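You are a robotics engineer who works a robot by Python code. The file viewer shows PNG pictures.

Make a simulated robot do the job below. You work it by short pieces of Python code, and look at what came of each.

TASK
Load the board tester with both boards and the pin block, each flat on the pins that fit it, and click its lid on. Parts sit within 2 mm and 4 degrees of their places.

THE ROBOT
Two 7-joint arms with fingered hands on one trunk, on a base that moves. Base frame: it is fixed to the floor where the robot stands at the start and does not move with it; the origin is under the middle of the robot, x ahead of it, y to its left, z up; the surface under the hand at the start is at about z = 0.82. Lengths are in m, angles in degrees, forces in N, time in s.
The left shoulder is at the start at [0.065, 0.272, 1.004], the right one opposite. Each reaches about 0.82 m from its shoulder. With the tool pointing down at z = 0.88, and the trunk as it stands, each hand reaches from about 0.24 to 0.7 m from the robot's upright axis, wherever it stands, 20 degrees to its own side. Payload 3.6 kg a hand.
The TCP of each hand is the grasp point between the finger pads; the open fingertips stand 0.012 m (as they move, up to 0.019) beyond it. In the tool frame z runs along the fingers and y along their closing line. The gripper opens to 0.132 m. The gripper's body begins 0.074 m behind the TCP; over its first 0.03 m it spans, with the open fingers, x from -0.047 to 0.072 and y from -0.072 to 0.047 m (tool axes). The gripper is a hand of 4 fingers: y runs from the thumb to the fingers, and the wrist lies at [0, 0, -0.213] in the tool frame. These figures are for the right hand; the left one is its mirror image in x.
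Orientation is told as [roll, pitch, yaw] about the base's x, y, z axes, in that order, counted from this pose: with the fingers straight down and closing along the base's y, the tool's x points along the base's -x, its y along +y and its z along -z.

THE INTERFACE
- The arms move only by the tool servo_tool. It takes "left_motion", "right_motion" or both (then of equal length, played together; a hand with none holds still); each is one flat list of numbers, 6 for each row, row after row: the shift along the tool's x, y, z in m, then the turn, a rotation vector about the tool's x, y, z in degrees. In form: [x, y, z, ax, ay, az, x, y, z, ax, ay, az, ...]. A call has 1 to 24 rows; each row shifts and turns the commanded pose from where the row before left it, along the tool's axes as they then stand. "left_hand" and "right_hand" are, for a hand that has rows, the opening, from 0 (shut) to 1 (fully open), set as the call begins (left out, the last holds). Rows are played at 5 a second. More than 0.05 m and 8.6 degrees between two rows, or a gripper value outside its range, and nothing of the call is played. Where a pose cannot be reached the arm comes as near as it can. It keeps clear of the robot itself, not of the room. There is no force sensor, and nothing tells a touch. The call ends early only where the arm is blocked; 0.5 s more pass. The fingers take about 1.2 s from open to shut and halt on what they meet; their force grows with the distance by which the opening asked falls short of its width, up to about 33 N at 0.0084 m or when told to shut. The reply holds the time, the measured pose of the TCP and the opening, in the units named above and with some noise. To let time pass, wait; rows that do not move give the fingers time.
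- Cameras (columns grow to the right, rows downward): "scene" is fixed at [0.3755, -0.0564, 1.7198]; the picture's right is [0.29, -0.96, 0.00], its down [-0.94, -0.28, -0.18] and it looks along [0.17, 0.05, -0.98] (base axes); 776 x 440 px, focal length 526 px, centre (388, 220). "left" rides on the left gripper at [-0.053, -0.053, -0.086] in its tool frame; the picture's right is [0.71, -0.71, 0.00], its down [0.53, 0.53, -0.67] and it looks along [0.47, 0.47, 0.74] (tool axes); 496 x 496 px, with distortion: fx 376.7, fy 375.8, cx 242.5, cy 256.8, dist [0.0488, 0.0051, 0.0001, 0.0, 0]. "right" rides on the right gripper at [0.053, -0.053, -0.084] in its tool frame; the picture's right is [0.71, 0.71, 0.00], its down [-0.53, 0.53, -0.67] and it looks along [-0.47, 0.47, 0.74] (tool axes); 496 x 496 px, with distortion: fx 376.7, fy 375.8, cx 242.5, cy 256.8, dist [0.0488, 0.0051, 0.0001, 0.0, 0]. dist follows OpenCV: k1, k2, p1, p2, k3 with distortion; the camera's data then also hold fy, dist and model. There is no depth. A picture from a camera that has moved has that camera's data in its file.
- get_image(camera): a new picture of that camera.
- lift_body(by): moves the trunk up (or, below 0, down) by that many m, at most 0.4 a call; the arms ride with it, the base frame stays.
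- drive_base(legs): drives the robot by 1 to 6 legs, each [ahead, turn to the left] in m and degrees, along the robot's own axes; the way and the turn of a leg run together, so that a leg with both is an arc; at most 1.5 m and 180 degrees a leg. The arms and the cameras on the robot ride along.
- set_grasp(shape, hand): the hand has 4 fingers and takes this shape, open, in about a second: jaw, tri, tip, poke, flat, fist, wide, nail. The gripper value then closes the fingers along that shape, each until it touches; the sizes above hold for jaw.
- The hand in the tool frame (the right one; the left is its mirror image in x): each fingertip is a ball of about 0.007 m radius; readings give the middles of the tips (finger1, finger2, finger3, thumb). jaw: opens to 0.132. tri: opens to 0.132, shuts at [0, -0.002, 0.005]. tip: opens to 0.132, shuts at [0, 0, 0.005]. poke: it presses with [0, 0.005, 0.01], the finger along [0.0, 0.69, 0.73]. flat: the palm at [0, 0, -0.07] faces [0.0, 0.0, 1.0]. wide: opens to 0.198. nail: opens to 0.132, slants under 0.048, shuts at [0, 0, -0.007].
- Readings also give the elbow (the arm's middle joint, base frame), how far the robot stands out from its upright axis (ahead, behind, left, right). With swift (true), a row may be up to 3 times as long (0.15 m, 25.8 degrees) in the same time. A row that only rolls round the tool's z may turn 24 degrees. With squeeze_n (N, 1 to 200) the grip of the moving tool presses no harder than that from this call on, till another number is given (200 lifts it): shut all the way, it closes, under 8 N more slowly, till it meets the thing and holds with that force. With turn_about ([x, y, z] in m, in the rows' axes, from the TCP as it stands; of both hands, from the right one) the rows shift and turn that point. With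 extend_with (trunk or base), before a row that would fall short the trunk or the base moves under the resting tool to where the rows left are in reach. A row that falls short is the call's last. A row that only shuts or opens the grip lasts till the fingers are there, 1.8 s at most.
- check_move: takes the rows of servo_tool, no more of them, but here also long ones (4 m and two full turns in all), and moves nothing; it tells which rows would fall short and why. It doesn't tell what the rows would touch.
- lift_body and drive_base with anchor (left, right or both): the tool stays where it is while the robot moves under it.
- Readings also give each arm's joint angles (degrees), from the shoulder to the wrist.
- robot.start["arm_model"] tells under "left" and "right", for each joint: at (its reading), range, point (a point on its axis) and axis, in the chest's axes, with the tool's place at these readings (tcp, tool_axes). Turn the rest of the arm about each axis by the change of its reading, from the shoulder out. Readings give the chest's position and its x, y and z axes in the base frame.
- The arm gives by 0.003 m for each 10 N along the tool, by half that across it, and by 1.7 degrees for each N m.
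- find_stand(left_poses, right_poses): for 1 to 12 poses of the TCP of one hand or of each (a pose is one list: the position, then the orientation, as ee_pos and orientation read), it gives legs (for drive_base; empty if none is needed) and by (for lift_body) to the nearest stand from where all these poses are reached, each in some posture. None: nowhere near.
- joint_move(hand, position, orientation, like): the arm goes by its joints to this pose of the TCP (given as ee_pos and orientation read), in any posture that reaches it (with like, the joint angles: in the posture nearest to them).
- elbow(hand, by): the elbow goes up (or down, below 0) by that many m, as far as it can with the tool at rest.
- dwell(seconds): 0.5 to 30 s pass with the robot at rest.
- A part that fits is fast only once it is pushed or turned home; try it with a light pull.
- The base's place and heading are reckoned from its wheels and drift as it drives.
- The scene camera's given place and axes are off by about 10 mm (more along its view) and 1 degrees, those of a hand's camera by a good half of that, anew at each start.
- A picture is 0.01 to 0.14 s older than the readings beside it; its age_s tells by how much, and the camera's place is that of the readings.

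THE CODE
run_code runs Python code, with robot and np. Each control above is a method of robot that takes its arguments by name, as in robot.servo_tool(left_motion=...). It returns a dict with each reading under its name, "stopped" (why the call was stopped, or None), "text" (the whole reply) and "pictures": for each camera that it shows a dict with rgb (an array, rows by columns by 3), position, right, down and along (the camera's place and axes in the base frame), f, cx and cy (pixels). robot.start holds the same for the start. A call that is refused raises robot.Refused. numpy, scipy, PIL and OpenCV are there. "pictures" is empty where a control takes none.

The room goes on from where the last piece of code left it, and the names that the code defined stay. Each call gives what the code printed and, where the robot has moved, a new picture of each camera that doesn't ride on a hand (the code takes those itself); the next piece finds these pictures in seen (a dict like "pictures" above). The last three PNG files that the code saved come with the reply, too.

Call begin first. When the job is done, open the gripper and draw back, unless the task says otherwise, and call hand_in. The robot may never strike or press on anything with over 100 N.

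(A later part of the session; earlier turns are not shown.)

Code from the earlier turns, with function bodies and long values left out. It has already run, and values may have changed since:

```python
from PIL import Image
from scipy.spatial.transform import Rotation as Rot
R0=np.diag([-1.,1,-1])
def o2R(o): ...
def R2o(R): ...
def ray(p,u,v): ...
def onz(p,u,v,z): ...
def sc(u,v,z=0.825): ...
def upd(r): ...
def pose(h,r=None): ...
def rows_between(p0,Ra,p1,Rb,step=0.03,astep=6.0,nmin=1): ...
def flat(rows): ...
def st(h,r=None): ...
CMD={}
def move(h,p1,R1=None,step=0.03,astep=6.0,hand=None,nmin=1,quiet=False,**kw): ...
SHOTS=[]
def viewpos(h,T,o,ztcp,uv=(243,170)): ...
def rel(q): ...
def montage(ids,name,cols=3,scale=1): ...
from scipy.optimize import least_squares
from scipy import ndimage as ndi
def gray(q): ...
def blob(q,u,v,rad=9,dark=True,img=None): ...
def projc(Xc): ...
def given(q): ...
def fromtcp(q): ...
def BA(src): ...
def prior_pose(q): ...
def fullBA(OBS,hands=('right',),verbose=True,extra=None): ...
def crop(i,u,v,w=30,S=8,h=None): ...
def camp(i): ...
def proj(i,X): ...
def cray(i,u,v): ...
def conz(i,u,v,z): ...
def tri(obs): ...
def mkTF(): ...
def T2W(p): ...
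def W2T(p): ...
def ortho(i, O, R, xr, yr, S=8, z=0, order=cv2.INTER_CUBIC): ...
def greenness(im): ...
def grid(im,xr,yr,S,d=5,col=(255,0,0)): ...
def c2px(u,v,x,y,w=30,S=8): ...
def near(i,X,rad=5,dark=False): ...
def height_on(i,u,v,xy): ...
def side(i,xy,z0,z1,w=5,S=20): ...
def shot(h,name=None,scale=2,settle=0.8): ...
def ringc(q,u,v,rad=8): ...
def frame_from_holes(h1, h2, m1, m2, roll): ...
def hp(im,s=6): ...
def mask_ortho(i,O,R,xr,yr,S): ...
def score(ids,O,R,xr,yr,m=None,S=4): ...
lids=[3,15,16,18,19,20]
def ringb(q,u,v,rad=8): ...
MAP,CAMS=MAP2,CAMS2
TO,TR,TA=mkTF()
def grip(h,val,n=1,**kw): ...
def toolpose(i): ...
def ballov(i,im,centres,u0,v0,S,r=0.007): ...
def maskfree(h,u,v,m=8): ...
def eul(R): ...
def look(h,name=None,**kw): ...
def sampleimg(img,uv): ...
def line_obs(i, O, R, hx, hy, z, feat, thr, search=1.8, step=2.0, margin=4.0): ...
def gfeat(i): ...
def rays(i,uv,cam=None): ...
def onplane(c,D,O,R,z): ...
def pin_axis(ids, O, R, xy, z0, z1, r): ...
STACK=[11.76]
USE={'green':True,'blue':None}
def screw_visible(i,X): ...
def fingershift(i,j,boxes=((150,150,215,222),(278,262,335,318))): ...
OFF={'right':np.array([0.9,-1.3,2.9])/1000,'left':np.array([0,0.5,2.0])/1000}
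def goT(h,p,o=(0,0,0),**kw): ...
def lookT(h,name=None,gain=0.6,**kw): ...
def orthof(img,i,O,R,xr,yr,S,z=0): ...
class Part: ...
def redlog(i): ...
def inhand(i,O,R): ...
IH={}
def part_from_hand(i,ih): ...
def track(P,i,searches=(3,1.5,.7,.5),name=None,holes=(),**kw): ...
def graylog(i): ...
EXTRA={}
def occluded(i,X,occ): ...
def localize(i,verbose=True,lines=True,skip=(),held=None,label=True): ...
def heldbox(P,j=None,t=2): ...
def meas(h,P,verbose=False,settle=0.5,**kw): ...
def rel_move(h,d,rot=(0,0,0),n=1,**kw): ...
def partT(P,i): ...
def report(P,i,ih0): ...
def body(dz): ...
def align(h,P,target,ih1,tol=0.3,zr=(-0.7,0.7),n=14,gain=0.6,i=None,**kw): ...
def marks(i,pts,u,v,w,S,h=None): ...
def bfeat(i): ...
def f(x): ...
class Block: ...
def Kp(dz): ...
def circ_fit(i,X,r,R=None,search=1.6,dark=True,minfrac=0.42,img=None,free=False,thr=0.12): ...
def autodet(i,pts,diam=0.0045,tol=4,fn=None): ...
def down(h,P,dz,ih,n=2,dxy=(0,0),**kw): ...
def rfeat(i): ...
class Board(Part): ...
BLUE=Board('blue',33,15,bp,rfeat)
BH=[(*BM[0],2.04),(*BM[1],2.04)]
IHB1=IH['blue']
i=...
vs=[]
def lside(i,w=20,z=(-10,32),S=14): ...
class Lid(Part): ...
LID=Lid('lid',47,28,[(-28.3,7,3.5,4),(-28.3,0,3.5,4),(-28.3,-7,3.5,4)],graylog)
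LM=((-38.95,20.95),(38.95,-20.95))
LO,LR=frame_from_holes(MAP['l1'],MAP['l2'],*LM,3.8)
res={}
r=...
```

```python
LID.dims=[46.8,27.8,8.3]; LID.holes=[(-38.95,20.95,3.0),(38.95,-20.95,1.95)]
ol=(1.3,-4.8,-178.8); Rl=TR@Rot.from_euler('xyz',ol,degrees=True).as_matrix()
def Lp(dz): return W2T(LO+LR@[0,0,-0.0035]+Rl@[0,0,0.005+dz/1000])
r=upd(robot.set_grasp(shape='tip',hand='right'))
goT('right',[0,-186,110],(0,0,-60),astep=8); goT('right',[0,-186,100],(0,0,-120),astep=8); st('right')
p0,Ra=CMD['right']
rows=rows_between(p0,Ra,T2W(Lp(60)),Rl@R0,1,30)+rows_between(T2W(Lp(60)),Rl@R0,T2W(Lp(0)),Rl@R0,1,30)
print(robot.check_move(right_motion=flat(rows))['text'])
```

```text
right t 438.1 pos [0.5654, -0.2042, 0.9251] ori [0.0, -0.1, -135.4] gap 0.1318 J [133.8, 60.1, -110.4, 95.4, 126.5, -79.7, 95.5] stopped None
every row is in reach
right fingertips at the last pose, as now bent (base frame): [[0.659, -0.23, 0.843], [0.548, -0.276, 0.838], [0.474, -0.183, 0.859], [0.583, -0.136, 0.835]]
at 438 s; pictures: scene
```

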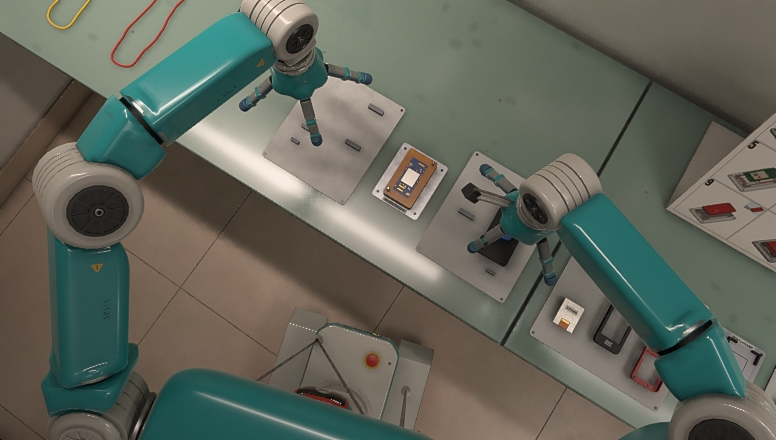

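```python
goT('right',Lp(60),ol,astep=8); st('right'); grip('right',0.5,3)
i=lookT('right',lines=False,label=False); r=LID.fit(i,LO,LR)
goT('right',Lp(14),ol,step=0.012); i=lookT('right','a.png',lines=False,label=False); r=LID.fit(i,LO,LR); print(inhand(i,*r)[0],inhand(i,LO,LR)[0]); st('right')
LID.show(i,LO,LR,'b.png',LID.holes,10);
```

```text
right t 440.2 pos [0.572, -0.2051, 0.8998] ori [1.5, -4.9, 165.7] gap 0.1318 J [137.3, 54.1, -123.0, 91.0, 136.2, -75.5, 146.2] stopped None
right grip 0.5 gap 0.0655 tips [[0.0963, 0.0003, -0.0099], [-0.0004, 0.0388, 0.005], [-0.0934, 0.0002, -0.0056], [-0.0001, -0.0384, 0.0053]] None
shot 193
no marks
  tool in T [   6.04 -183.3    75.93] [   1.49   -4.85 -178.91] | minus cmd [ 1.38 -0.25  2.2 ] tips [  0.   40.2   4.9  -0.1 -38.4   5.3]
   lid holes 1 pts 1 edges 82 med 0.22 T [   0.63 -185.75   16.35] [  -0.37   -5.47 -178.69] sd [0.07 0.05 0.11] [0.17 0.27 0.11]
shot 194
no marks
  tool in T [   0.75 -184.84   27.61] [   1.37   -4.89 -178.86] | minus cmd [0.94 0.21 0.03] tips [  0.   40.2   4.9  -0.1 -38.4   5.3]
   lid holes 1 pts 1 edges 83 med 0.19 T [   0.76 -186.13   14.68] [   0.72   -5.83 -178.83] sd [0.06 0.05 0.08] [0.11 0.18 0.1 ]
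[ -1.08498908   0.9812684  -12.91328114] [  0.16838613   0.8561836  -13.57626812]
right t 445.5 pos [0.5664, -0.2037, 0.8511] ori [1.3, -4.9, 166.0] gap 0.0656 J [133.5, 53.9, -123.8, 95.7, 132.8, -68.8, 148.7] stopped None
at 445 s; pictures: scene, a.png, b.png
```

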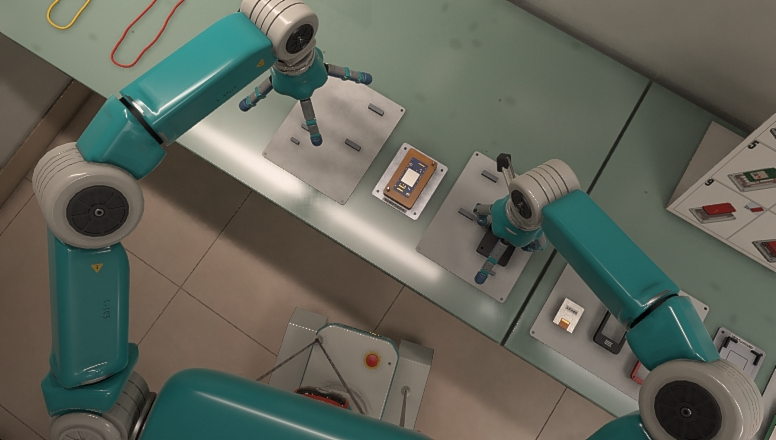

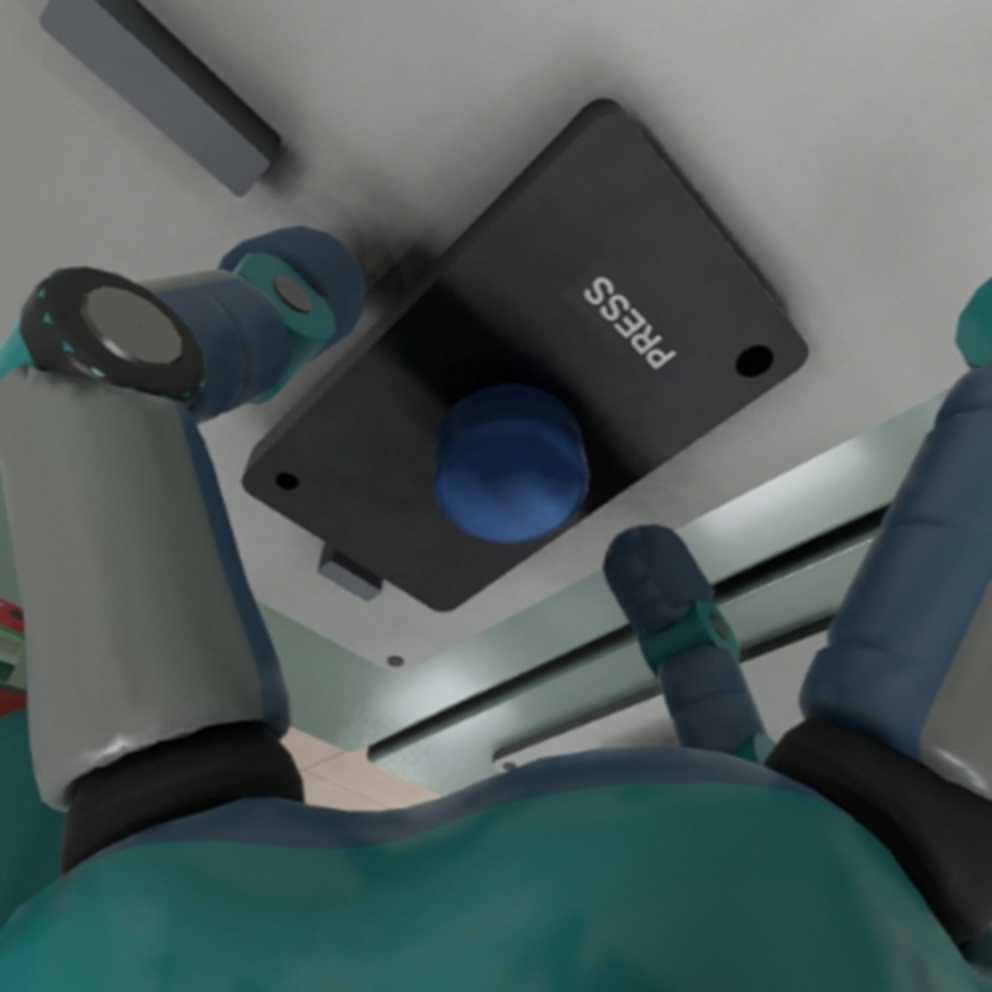

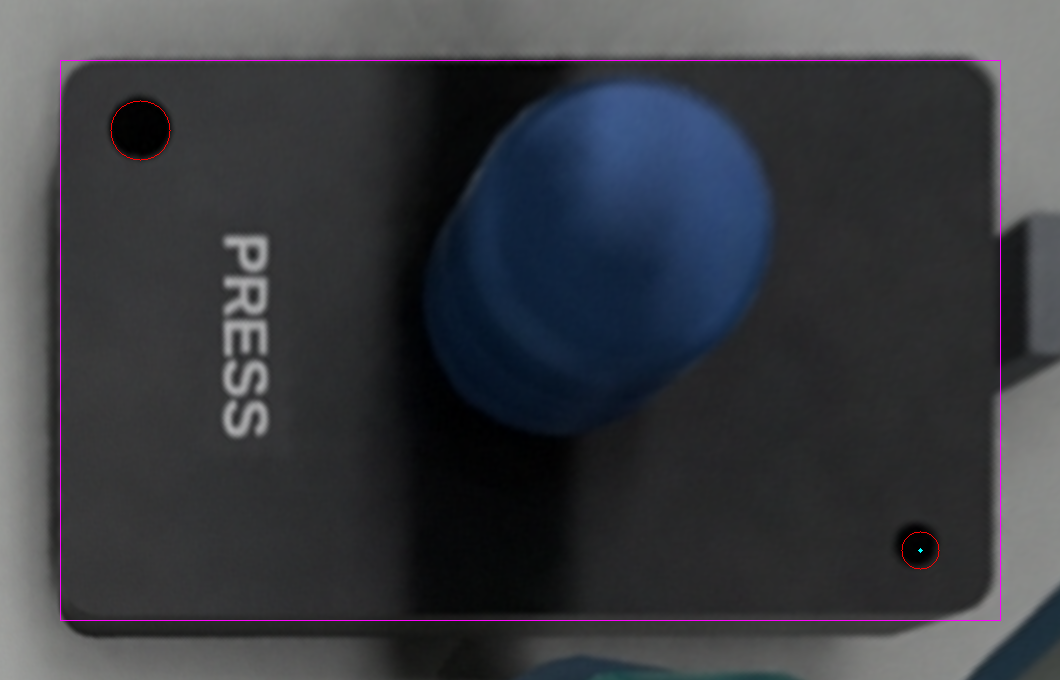

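```python
_edges=Lid.edges
def far_edges(s,i,O,R,se): return [e for e in _edges(s,i,O,R,se) if e[0][2]==0]
Lid.edges=far_edges
for j in lids+[168,194]: r=LID.fit(j,LO,LR)
print(inhand(194,*r)[0],eul(inhand(194,*r)[1]))
```

```text
lid holes 2 pts 5 edges 48 med 0.19 T [  -0.55 -186.1    14.24] [   1.76   -6.08 -178.61] sd [0.08 0.1  0.18] [0.15 0.16 0.12]
   lid holes 2 pts 5 edges 42 med 0.31 T [  -0.54 -186.07   14.03] [   1.67   -5.88 -178.88] sd [0.03 0.12 0.25] [0.16 0.18 0.09]
   lid holes 2 pts 5 edges 48 med 0.31 T [  -0.42 -186.41   14.18] [   0.72   -6.33 -178.36] sd [0.04 0.08 0.22] [0.36 0.32 0.11]
   lid holes 2 pts 5 edges 64 med 0.19 T [  -0.55 -186.05   14.29] [   1.71   -5.58 -178.78] sd [0.04 0.06 0.17] [0.24 0.2  0.07]
   lid holes 2 pts 5 edges 48 med 0.12 T [  -0.34 -186.01   14.49] [   2.11   -5.71 -178.7 ] sd [0.13 0.03 0.18] [0.33 0.22 0.07]
   lid holes 2 pts 5 edges 74 med 0.18 T [  -0.42 -186.06   14.63] [   1.93   -5.51 -178.75] sd [0.1  0.03 0.19] [0.29 0.16 0.05]
   lid holes 2 pts 5 edges 64 med 0.23 T [  -0.62 -185.98   14.05] [   1.38   -5.79 -178.75] sd [0.05 0.07 0.15] [0.26 0.28 0.11]
   lid holes 2 pts 5 edges 42 med 0.16 T [  -0.52 -186.74   13.65] [   1.57   -5.75 -178.81] sd [0.05 0.05 0.08] [0.09 0.13 0.08]
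[  0.11291258   1.54076738 -14.0625602 ] [ 0.20260676 -0.85023075  0.06957138]
at 445 s; pictures: none, as the robot has not moved
```

```python
def tool_move(h,d,n=2):
    p,R=CMD[h]; return move(h,p+R@R0.T@np.array(d)/1000,R,nmin=n,quiet=True)
IH['lid']=inhand(194,*r)
tool_move('right',(0.1,1.2,-7),3); i=meas('right',None,label=False); r=LID.fit(i,LO,LR); a,b=inhand(i,*r); print(a)
tool_move('right',(a[0]*0.7,a[1]*0.7,a[2]+1.5),3); i=meas('right',None,label=False); r=LID.fit(i,LO,LR); a,b=inhand(i,*r); print(a,eul(b),SHOTS[i]['tips']); IH['lid']=(a,b)
if abs(a[1])<2 and abs(a[2]+1.5)<1.5:
    grip('right',0.0,1,squeeze_n=18); i=meas('right',None,label=False); r=track(LID,i,(2.5,1.5,0.7,0.5))
    rel_move('right',(0,0,9),n=3); i=meas('right',None,label=False); r=track(LID,i,(2.5,1.5,0.7,0.5))
Image.fromarray(SHOTS[i]['rgb']).resize((992,992),Image.BICUBIC).save('a.png')
```

```text
shot 195
no marks
   lid holes 2 pts 5 edges 42 med 0.14 T [  -1.04 -186.59   13.63] [   1.65   -5.8  -178.85] sd [0.05 0.05 0.08] [0.09 0.13 0.08]
[-0.29701983 -1.07039427 -8.43351277]
shot 196
no marks
   lid holes 2 pts 5 edges 40 med 0.23 T [  -1.36 -186.66   13.72] [   1.77   -5.8  -178.84] sd [0.05 0.05 0.08] [0.08 0.12 0.08]
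[ 0.17515887 -0.0301901  -1.81964529] [ 0.28634073 -0.91735307  0.02609099] [[0.0963, 0.0003, -0.0099], [0.0, 0.0402, 0.0049], [-0.0923, -0.0004, -0.0054], [-0.0001, -0.0384, 0.0053]]
right grip 0.0 gap 0.0518 tips [[0.0885, -0.0005, -0.0031], [0.0005, 0.0319, 0.0048], [-0.0876, 0.0004, -0.0028], [-0.0003, -0.0318, 0.0047]] None
shot 197
no marks
   lid holes 2 pts 5 edges 35 med 0.19 T [  -1.16 -187.25   14.14] [   1.6    -5.97 -178.77] sd [0.05 0.05 0.08] [0.09 0.11 0.08]
   in hand [ 0.15  0.57 -1.2 ] [ 0.13 -1.09  0.05] gap 0.0518
shot 198
no marks
   lid holes 2 pts 5 edges 43 med 0.17 T [  -1.26 -187.72   24.11] [   1.54   -5.94 -178.75] sd [0.05 0.05 0.08] [0.08 0.1  0.07]
   in hand [ 0.15  0.59 -1.22] [ 0.11 -1.08  0.06] gap 0.0518
at 452 s; pictures: scene, a.png
```

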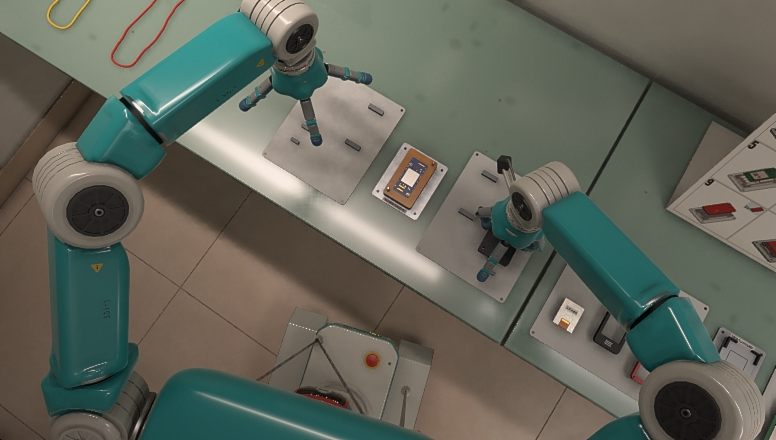

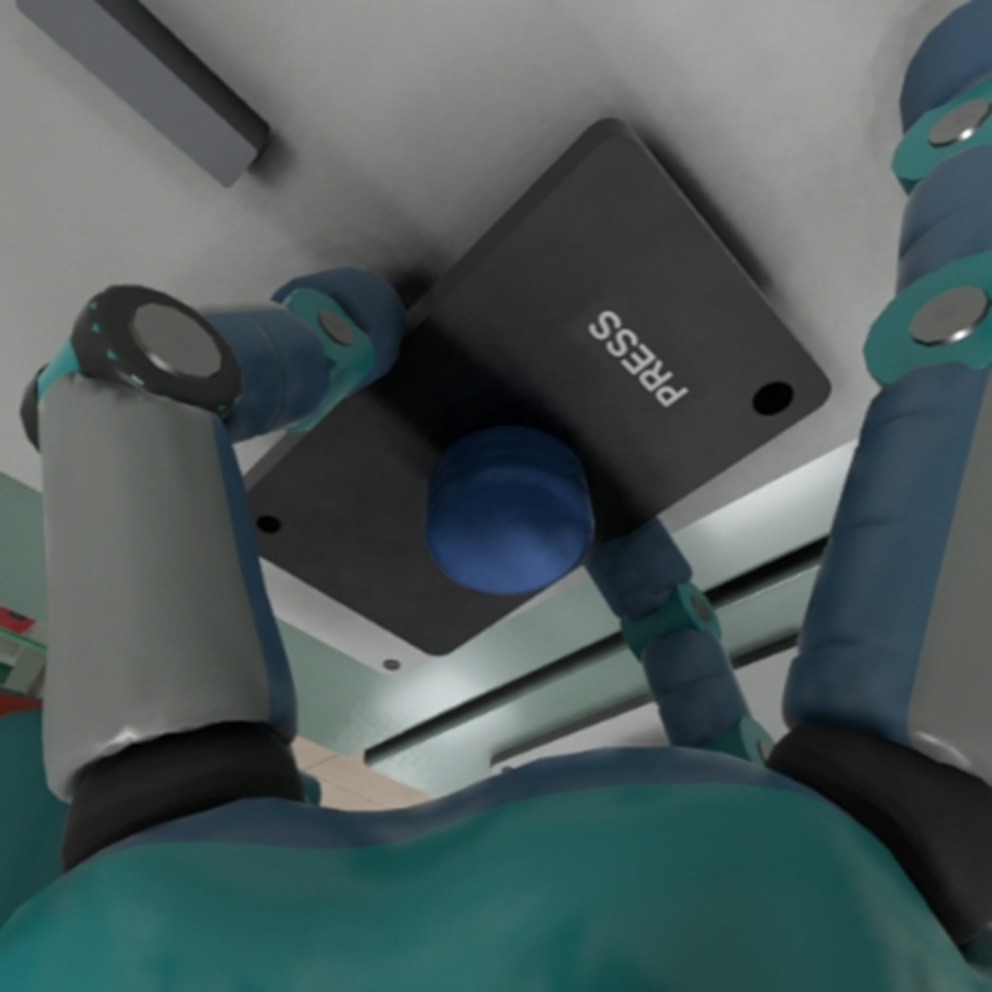

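```python
goT('right',[0,-186,85],(0,1,-178.8),step=0.012,astep=3)
goT('right',[0,-186,85],(0,1,-90),astep=7); goT('right',[0,-186,85],(0,1,0),astep=7); st('right')
i=meas('right',LID,True,label=False); r=track(LID,i,(1.5,0.7,0.5))
o=eul(IH['lid'][1].T)-[0.2,0,0]; o[1]-=0.15; print(o); a=IH['lid'][0]
OFF['right']=np.array([1.0,-1.2,2.0])/1000
goT('right',[-a[0],-a[1],75],o,step=0.02); i=meas('right',LID,True); r=track(LID,i,(1.5,0.7,0.5))
goT('right',[-a[0],-a[1],53],o,step=0.01); i=meas('right',LID,True); r=track(LID,i,(1.5,0.7,0.5)); st('right')
Image.fromarray(SHOTS[i]['rgb']).resize((992,992),Image.BICUBIC).save('a.png')
goT('left',[0,165,65],(0,0,135)); ql=shot('left','b.png')
```

```text
right t 459.4 pos [0.5656, -0.206, 0.9096] ori [0.2, 1.1, -15.1] gap 0.0515 J [121.0, 62.4, -94.1, 96.5, 118.3, -86.5, -19.7] stopped None
shot 199
  loc 199 Rfl:0.02 | lines 0  d [ 0.14 -0.49 -0.15] [-0.02  0.   -0.02] sd [0.46 0.38 0.45]
   lid holes 2 pts 5 edges 41 med 0.15 T [-7.0000e-02 -1.8601e+02  8.4830e+01] [ 0.16  0.26 -0.02] sd [0.04 0.05 0.08] [0.09 0.1  0.07]
   in hand [ 0.17  0.62 -1.26] [ 0.01 -0.94  0.05] gap 0.0515
[-0.21165823  0.78650596 -0.04543553]
shot 200
  loc 200 c2:0.16 t-18:0.33 t-12:0.05 t-6:0.02 t0:0.03 t6:0.04 t12:0.05 t18:0.16 | lines 0  d [-0.36 -0.4   0.31] [-0.04 -0.02  0.07] sd [0.19 0.2  0.14]
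   lid holes 2 pts 5 edges 41 med 0.15 T [ 3.04  0.27 74.  ] [-0.25 -0.26  0.04] sd [0.05 0.05 0.08] [0.09 0.1  0.07]
   in hand [ 0.24  0.65 -1.27] [ 0.   -0.91  0.01] gap 0.0515
shot 201
  loc 201 Lfr:0.04 t-18:0.03 t-12:0.02 t-6:0.00 t0:0.03 t6:0.03 t12:0.03 t18:0.04 | lines 0  d [-0.04 -0.35  0.57] [-0.   -0.04 -0.03] sd [0.13 0.15 0.2 ]
   lid holes 2 pts 5 edges 38 med 0.3 T [ 0.43 -0.78 51.74] [-0.01 -0.18  0.06] sd [0.06 0.06 0.11] [0.1  0.12 0.08]
   in hand [ 0.2   0.59 -1.15] [ 0.16 -0.8   0.1 ] gap 0.0515
right t 464.2 pos [0.6131, -0.0272, 0.8758] ori [-0.2, 0.7, -15.1] gap 0.0515 J [120.5, 28.6, -93.9, 66.0, 119.3, -85.3, -16.5] stopped None
shot 202
at 466 s; pictures: scene, a.png, b.png
```

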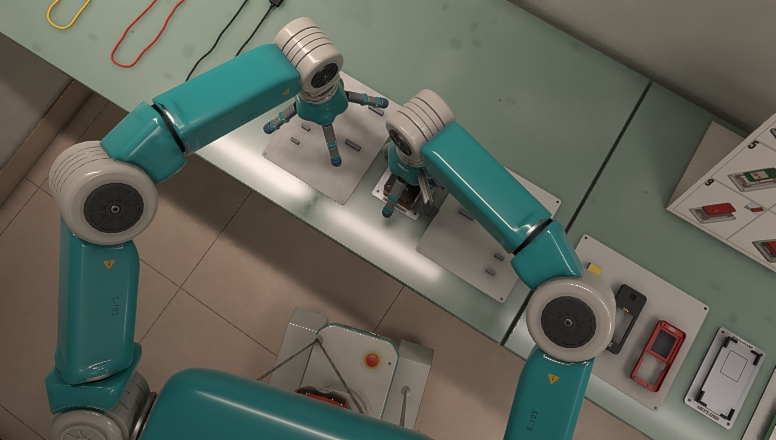

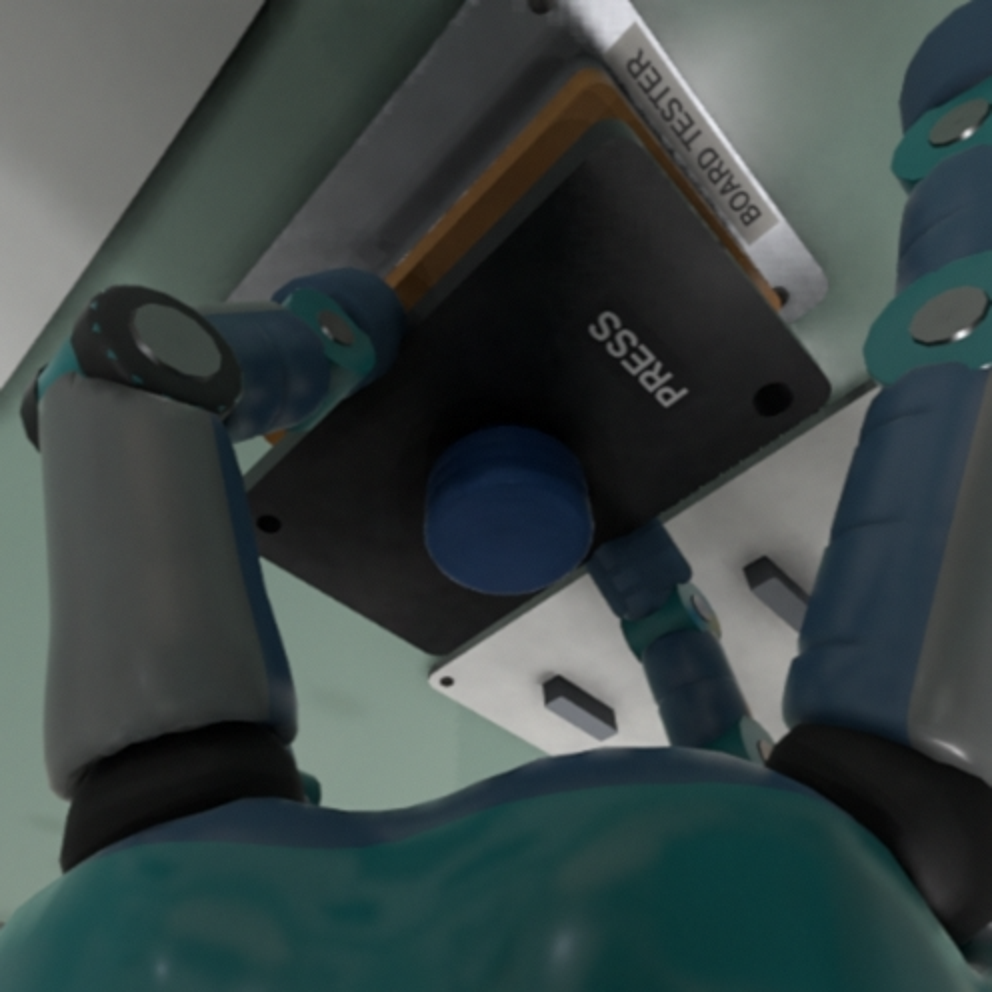

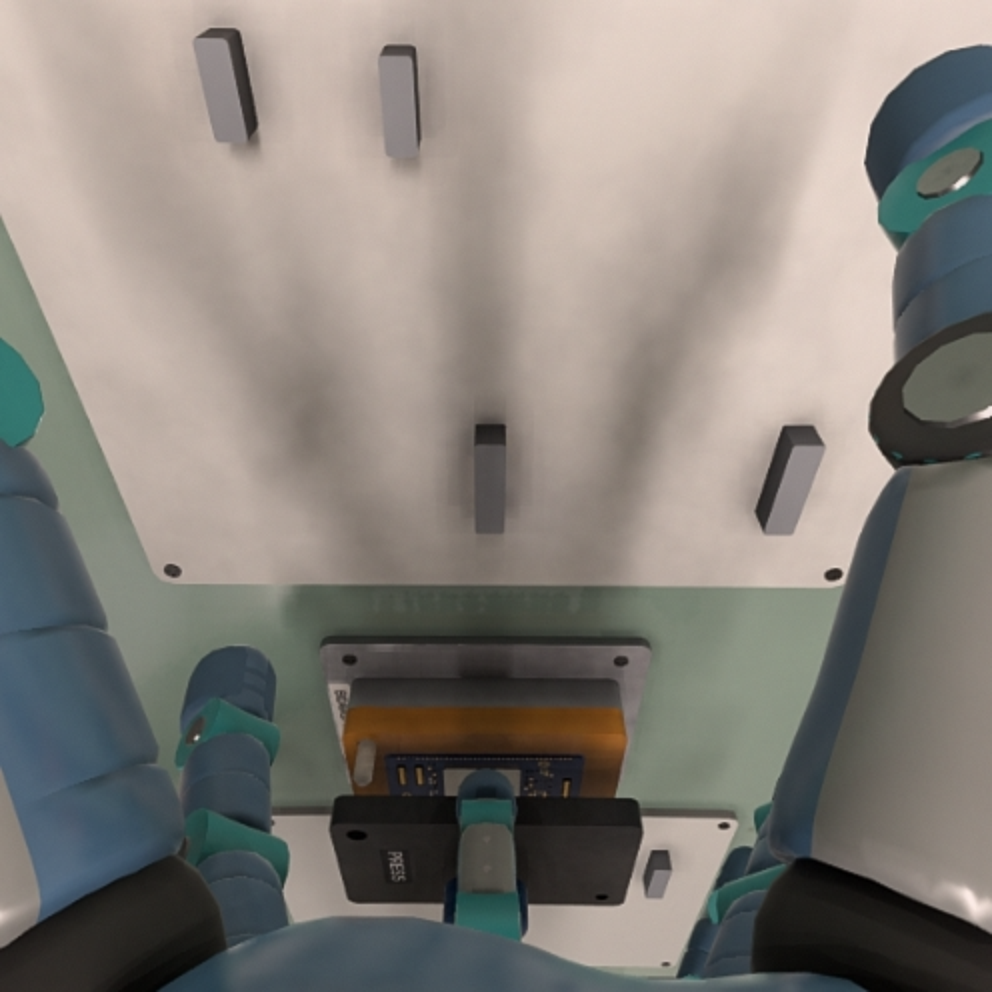

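```python
jl=ql['id']; jr=meas('right',LID,True); localize(jl,held=heldbox(LID,jr,9),label=False)
r=track(LID,jr,(0.7,0.5)); IHL1=IH['lid']
r2=LID.fit([jl,jr],*r,(0.9,0.6,0.5)); a,b=inhand(jr,*r2); print(a.round(2),eul(b).round(2))
for x,y,rr in LID.holes:
    X=r2[0]+r2[1]@np.r_[x,y,0]/1000; ob=[]
    for j in (jl,jr):
        o_=circ_fit(j,X,rr,r2[1],search=0.8,free=True,minfrac=0.45,thr=0.06)
        if o_: ob.append((j,*o_[0])); print(j,round(o_[1],2),round(o_[2],2),o_[3].round(2),end='; ')
    if len(ob)==2: Y,e=tri(ob); print(W2T(Y).round(2),((Y-X)@TR*1000).round(2),e)
IH['lid']=(a,b)
i=align('right',LID,(0,0,47.3),IHL1,tol=0.45,zr=(-1,1),i=jr,gain=0.7)
if i is not None:
    i,p,d,dr=down('right',LID,5.5,IHL1,verbose=True)
    Image.fromarray(SHOTS[i]['rgb']).resize((992,992),Image.BICUBIC).save('a.png')
    ql=shot('left'); u,v=proj(ql['id'],T2W([0,0,25]))[0]; Image.fromarray(crop(ql['id'],u,v,90,8,60)).save('b.png')
```

```text
shot 203
  loc 203 Lfr:0.03 t-18:0.02 t-12:0.02 t-6:0.03 t0:0.02 t6:0.02 t12:0.02 t18:0.02 | lines 0  d [0.52 0.13 0.34] [ 0.01 -0.03 -0.03] sd [0.13 0.15 0.2 ]
  loc 202 Lfr:0.12 Lnr:0.13 Rfl:0.10 c1:0.27 c4:0.41 | lines 0  d [ 0.68 -0.24  0.3 ] [0.02 0.07 0.06] sd [0.27 0.14 0.17]
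   lid holes 2 pts 5 edges 38 med 0.29 T [ 0.48 -0.78 51.8 ] [-0.01 -0.18  0.05] sd [0.06 0.06 0.11] [0.1  0.12 0.08]
   in hand [ 0.21  0.59 -1.16] [ 0.16 -0.81  0.1 ] gap 0.0515
   lid holes 4 pts 10 edges 80 med 0.41 T [ 0.47 -0.7  51.73] [-0.14 -0.25  0.02] sd [0.02 0.03 0.01] [0.04 0.03 0.04]
[ 0.19  0.67 -1.22] [ 0.03 -0.88  0.07]
202 2.87 0.98 [-0.03  0.01]; 203 3.04 0.92 [ 0.06 -0.03]; [-38.48  20.22  51.51] [ 0.01 -0.01 -0.01] [array([0.08, 0.01]), array([ 0.15, -0.08])]
202 1.74 0.98 [0.04 0.01]; 203 2.01 1.0 [ 0.02 -0.07]; [ 39.48 -21.69  51.92] [ 0.05 -0.06 -0.03] [array([-0., -0.]), array([-0.  ,  0.01])]
  part [ 0.47 -0.7  51.73] [-0.14 -0.25  0.02] slip [ 0.  0. -0.] [-0. -0. -0.] gap 0.0515
shot 204
  part [-0.84 -0.74 46.95] [-0.14 -0.22  0.  ] slip [ 0.03  0.06 -0.11] [-0.13 -0.09 -0.08] gap 0.0515
shot 205
  part [ 0.08 -0.45 47.06] [-0.13 -0.22  0.02] slip [ 0.04  0.07 -0.12] [-0.11 -0.09 -0.07] gap 0.0515
shot 206
  part [ 0.05 -0.43 47.08] [-0.13 -0.22  0.02] slip [ 0.04  0.07 -0.12] [-0.12 -0.09 -0.08] gap 0.0515
shot 207
  loc 207 Lfr:0.02 t-18:0.01 t-12:0.03 t-6:0.02 t0:0.04 t6:0.03 t12:0.00 t18:0.02 | lines 0  d [-0.09  0.1  -0.12] [-0.   -0.01  0.01] sd [0.11 0.14 0.19]
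  part [ 0.42 -0.   42.49] [-0.16 -0.24  0.02] slip [-0.03  0.07 -0.11] [-0.1  -0.31 -0.1 ] off [ 1.48 -2.27  2.24] gap 0.0515
shot 208
at 471 s; pictures: scene, a.png, b.png
```

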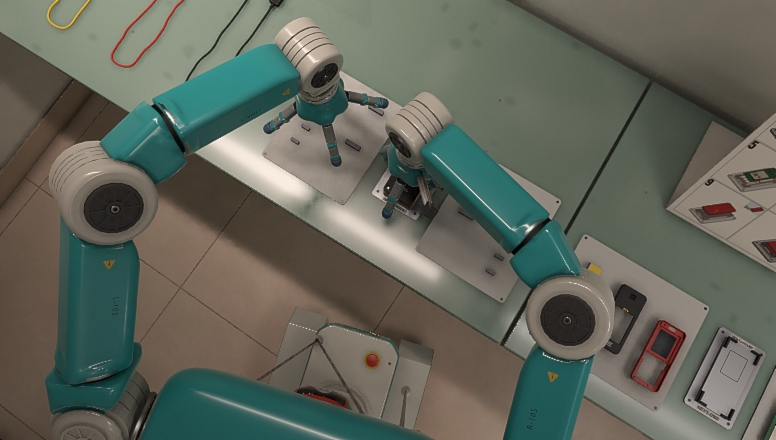

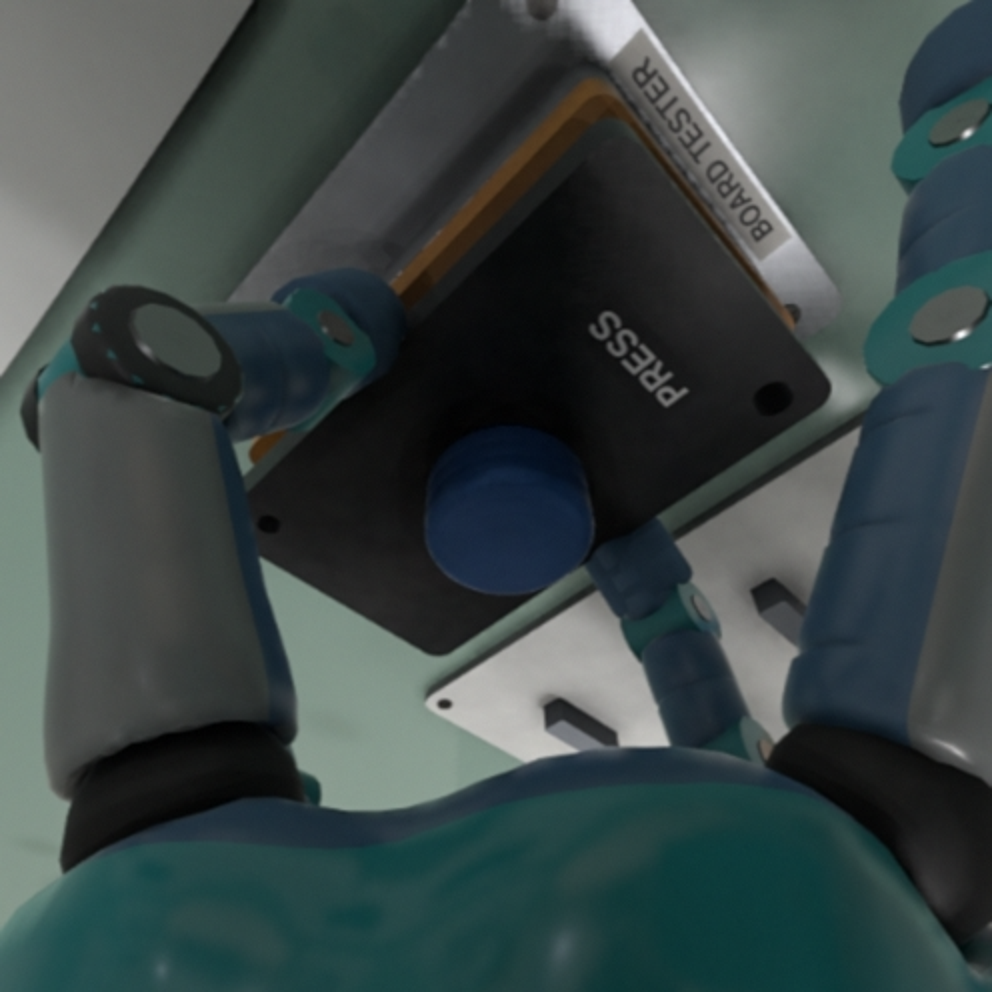

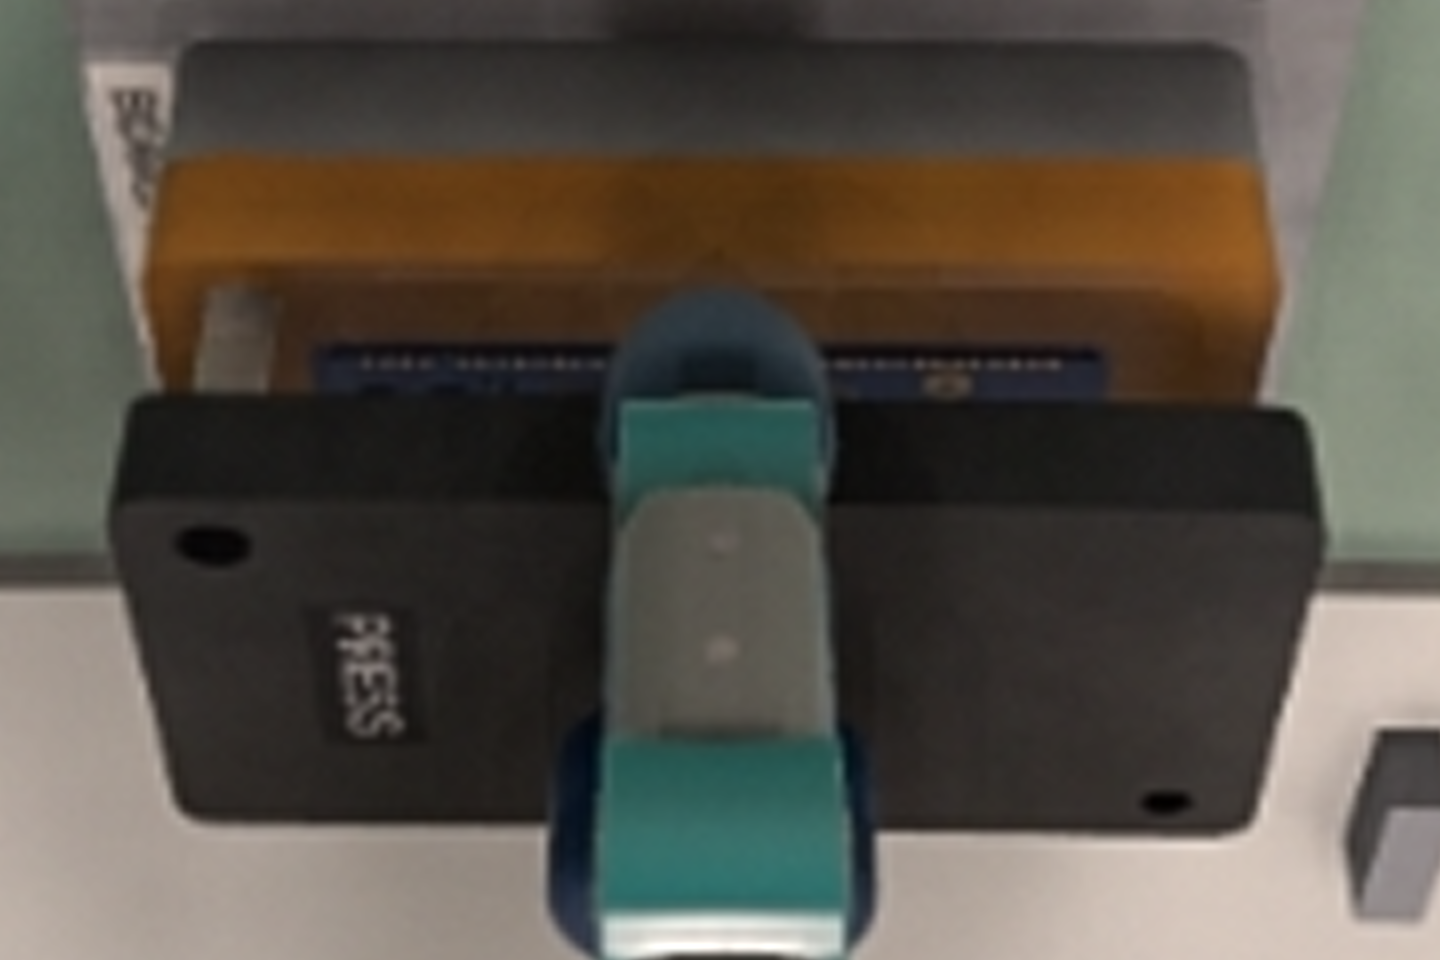

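```python
dxy=(-0.2,0.1)
for dz in (3,3,2,1.5,1.5,1.5,1.5):
    i,p,d,dr=down('right',LID,dz,IHL1,dxy=dxy); dxy=-0.4*p[:2]
    off=(W2T(toolpose(i)[0])-W2T(CMD['right'][0]))[2]; print('   lid z',round(p[2]+d[2],2))
    if d[2]+off>3.9 or max(abs(dr))>1.5: print('stands'); break
Image.fromarray(SHOTS[i]['rgb']).resize((992,992),Image.BICUBIC).save('a.png')
ql=shot('left'); u,v=proj(ql['id'],T2W([0,0,25]))[0]; Image.fromarray(crop(ql['id'],u,v,90,8,60)).save('b.png')
```

```text
shot 209
  part [ 0.46  0.51 39.98] [-0.12 -0.25  0.02] slip [-0.24 -0.1   0.08] [-0.13 -0.65 -0.1 ] off [ 1.72 -1.86  2.72] gap 0.0515
   lid z 40.06
shot 210
  part [-0.7   0.6  37.02] [-0.14 -0.22 -0.02] slip [ 0.08 -0.36  0.24] [-0.2  -0.88  0.03] off [ 0.74 -1.57  2.76] gap 0.0514
   lid z 37.26
shot 211
  part [-0.57  0.42 34.13] [-0.2  -0.23  0.05] slip [ 0.04 -0.16  0.01] [-0.07 -1.11 -0.05] off [ 0.59 -1.51  1.88] gap 0.0514
   lid z 34.14
shot 212
  part [ 0.3   0.51 33.29] [-0.15 -0.19 -0.  ] slip [ 0.   -0.19 -0.07] [ 0.02 -0.24 -0.13] off [ 1.24 -1.25  2.54] gap 0.0514
   lid z 33.22
shot 213
  part [-0.12  0.61 31.64] [-0.15 -0.2   0.  ] slip [ 0.01 -0.33  0.05] [-0.03 -0.55 -0.06] off [ 0.94 -0.94  2.38] gap 0.0514
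   lid z 31.68
shot 214
  part [-0.35  0.89 30.46] [-0.17 -0.2  -0.  ] slip [ 0.1  -0.6   0.27] [-0.01  0.24 -0.06] off [ 0.66 -0.42  2.7 ] gap 0.0512
   lid z 30.73
shot 215
  part [-0.1   0.74 29.93] [-0.07 -0.19  0.07] slip [-0.16 -0.42  0.77] [-0.14  0.23 -0.1 ] off [ 0.77 -0.21  3.68] gap 0.0512
   lid z 30.71
stands
shot 216
at 480 s; pictures: scene, a.png, b.png
```

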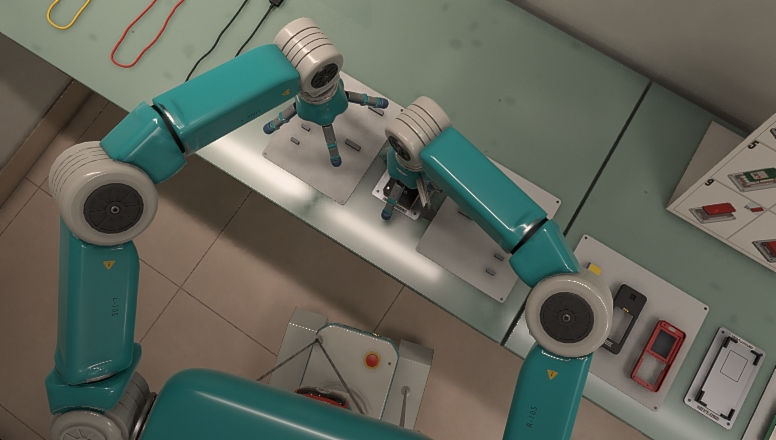

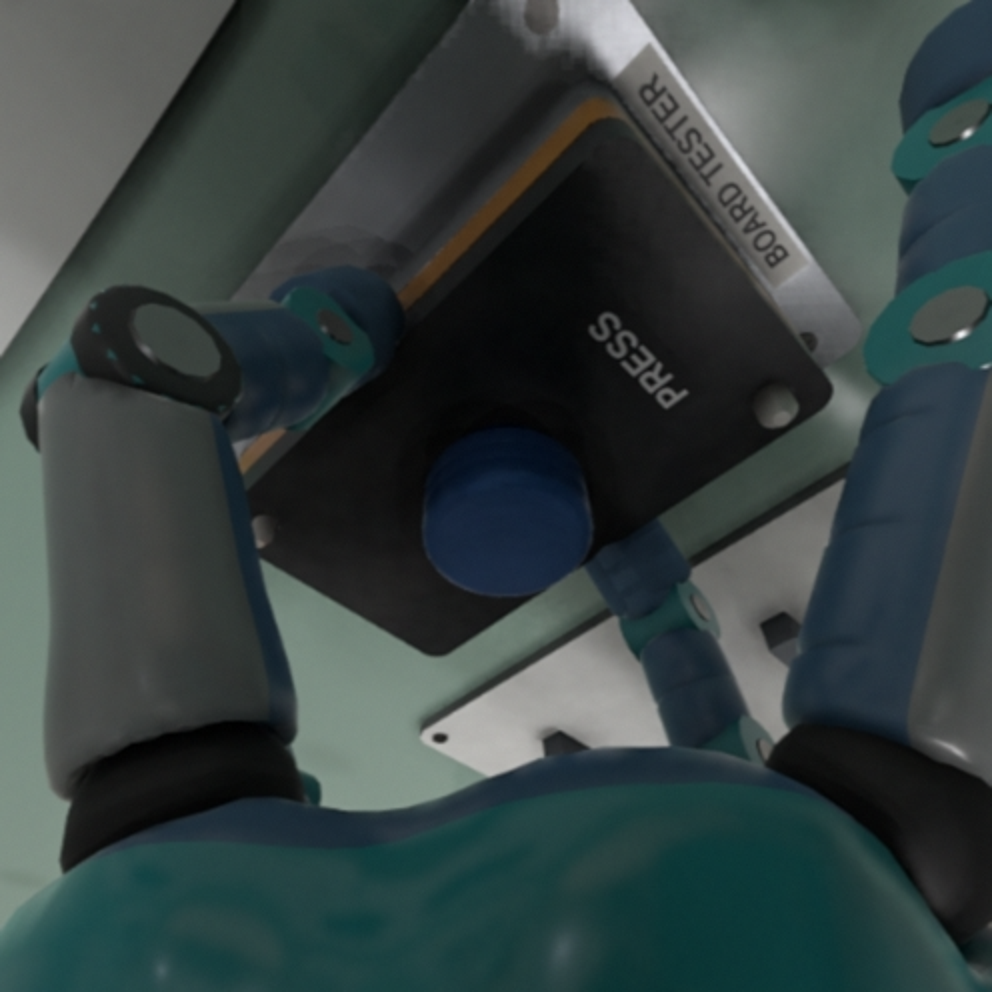

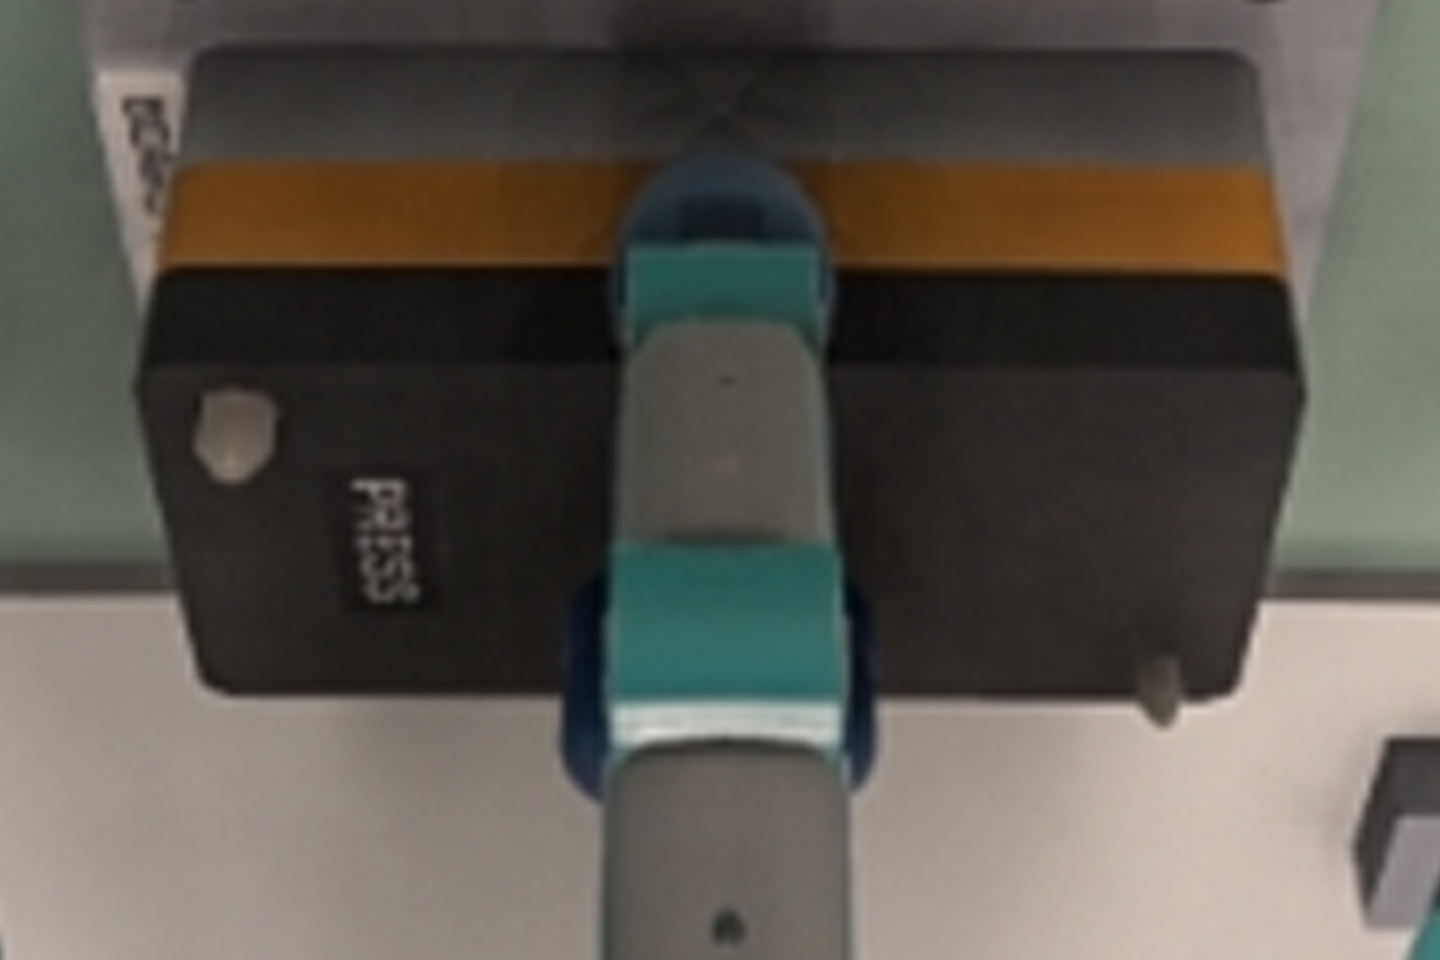

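```python
rel_move('right',(0,-0.3,2))
grip('right',0.56,3,squeeze_n=200)
rel_move('right',(0,0,20),n=3); goT('right',[0,0,95],(0,0,0))
STACK[0]=31; EXTRA.clear()
i=lookT('right',lines=False)
Lid.edges=lambda s,i,O,R,se: [e for e in _edges(s,i,O,R,se) if e[0][2]==0]
LID.holes=[]
ql=shot('left'); jl0=ql['id']; localize(jl0,label=False)
L1=LID.fit([i,jl0],T2W([0,0,30.7]),TR)
r=upd(robot.set_grasp(shape='jaw',hand='right')); grip('right',0.0,1); grip('right',0.0,3)
goT('right',[0,0,68],(0,0,0),step=0.012); i=lookT('right','a.png',lines=False); print(SHOTS[i]['tips'])
ql=shot('left'); u,v=proj(ql['id'],T2W([0,0,35]))[0]; Image.fromarray(crop(ql['id'],u,v,90,8,70)).save('b.png')
```

```text
right grip 0.56 gap 0.0734 tips [[0.096, 0.0002, -0.0083], [0.0, 0.0436, 0.0051], [-0.0954, 0.001, -0.0078], [0.0001, -0.043, 0.0053]] None
shot 217
  loc 217 Lfr:0.02 Lnr:0.07 t-12:0.02 t-6:0.04 t0:0.01 t6:0.02 t12:0.07 t18:0.09 | lines 0  d [ 0.04 -0.44  0.29] [ 0.01 -0.01 -0.03] sd [0.14 0.17 0.18]
  tool in T [-0.85  1.32 96.17] [ 0.08  0.25 -0.05] | minus cmd [0.52 0.29 3.17] tips [  0.   43.6   5.1   0.1 -43.    5.3]
shot 218
  loc 218 Lfr:0.12 Lnr:0.16 Rfl:0.10 c1:0.28 c4:0.33 | lines 0  d [-0.05  0.52  0.03] [0.04 0.1  0.05] sd [0.27 0.14 0.17]
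   lid holes 0 pts 6 edges 97 med 0.39 T [-0.04 -0.25 30.64] [-0.12  0.17  0.1 ] sd [0.03 0.03 0.02] [0.07 0.05 0.06]
right grip 0.0 gap 0.0 tips [[0.0085, -0.0003, 0.0074], [0.0003, 0.0071, 0.0073], [-0.0113, -0.0005, 0.0059], [0.0003, -0.0068, 0.0052]] None
right grip 0.0 gap 0.0 tips [[0.0056, 0.0006, 0.0059], [0.0001, 0.0044, 0.0054], [-0.0067, 0.0002, 0.0036], [0.0, -0.0033, 0.0052]] None
shot 219
  loc 219 Lfr:0.14 c2:0.16 t-18:0.02 t-12:0.06 t-6:0.07 t0:0.06 t6:0.03 t12:0.06 t18:0.05 | lines 0  d [0.31 0.78 1.11] [-0.03  0.05  0.02] sd [0.15 0.17 0.15]
  tool in T [-0.37 -0.5  69.13] [ 0.06  0.24 -0.05] | minus cmd [ 0.23 -0.69  3.84] tips [ 0.1  4.4  5.4  0.  -3.3  5.2]
[[0.0056, 0.0006, 0.0059], [0.0001, 0.0044, 0.0054], [-0.0067, 0.0002, 0.0036], [0.0, -0.0033, 0.0052]]
shot 220
at 496 s; pictures: scene, a.png, b.png
```

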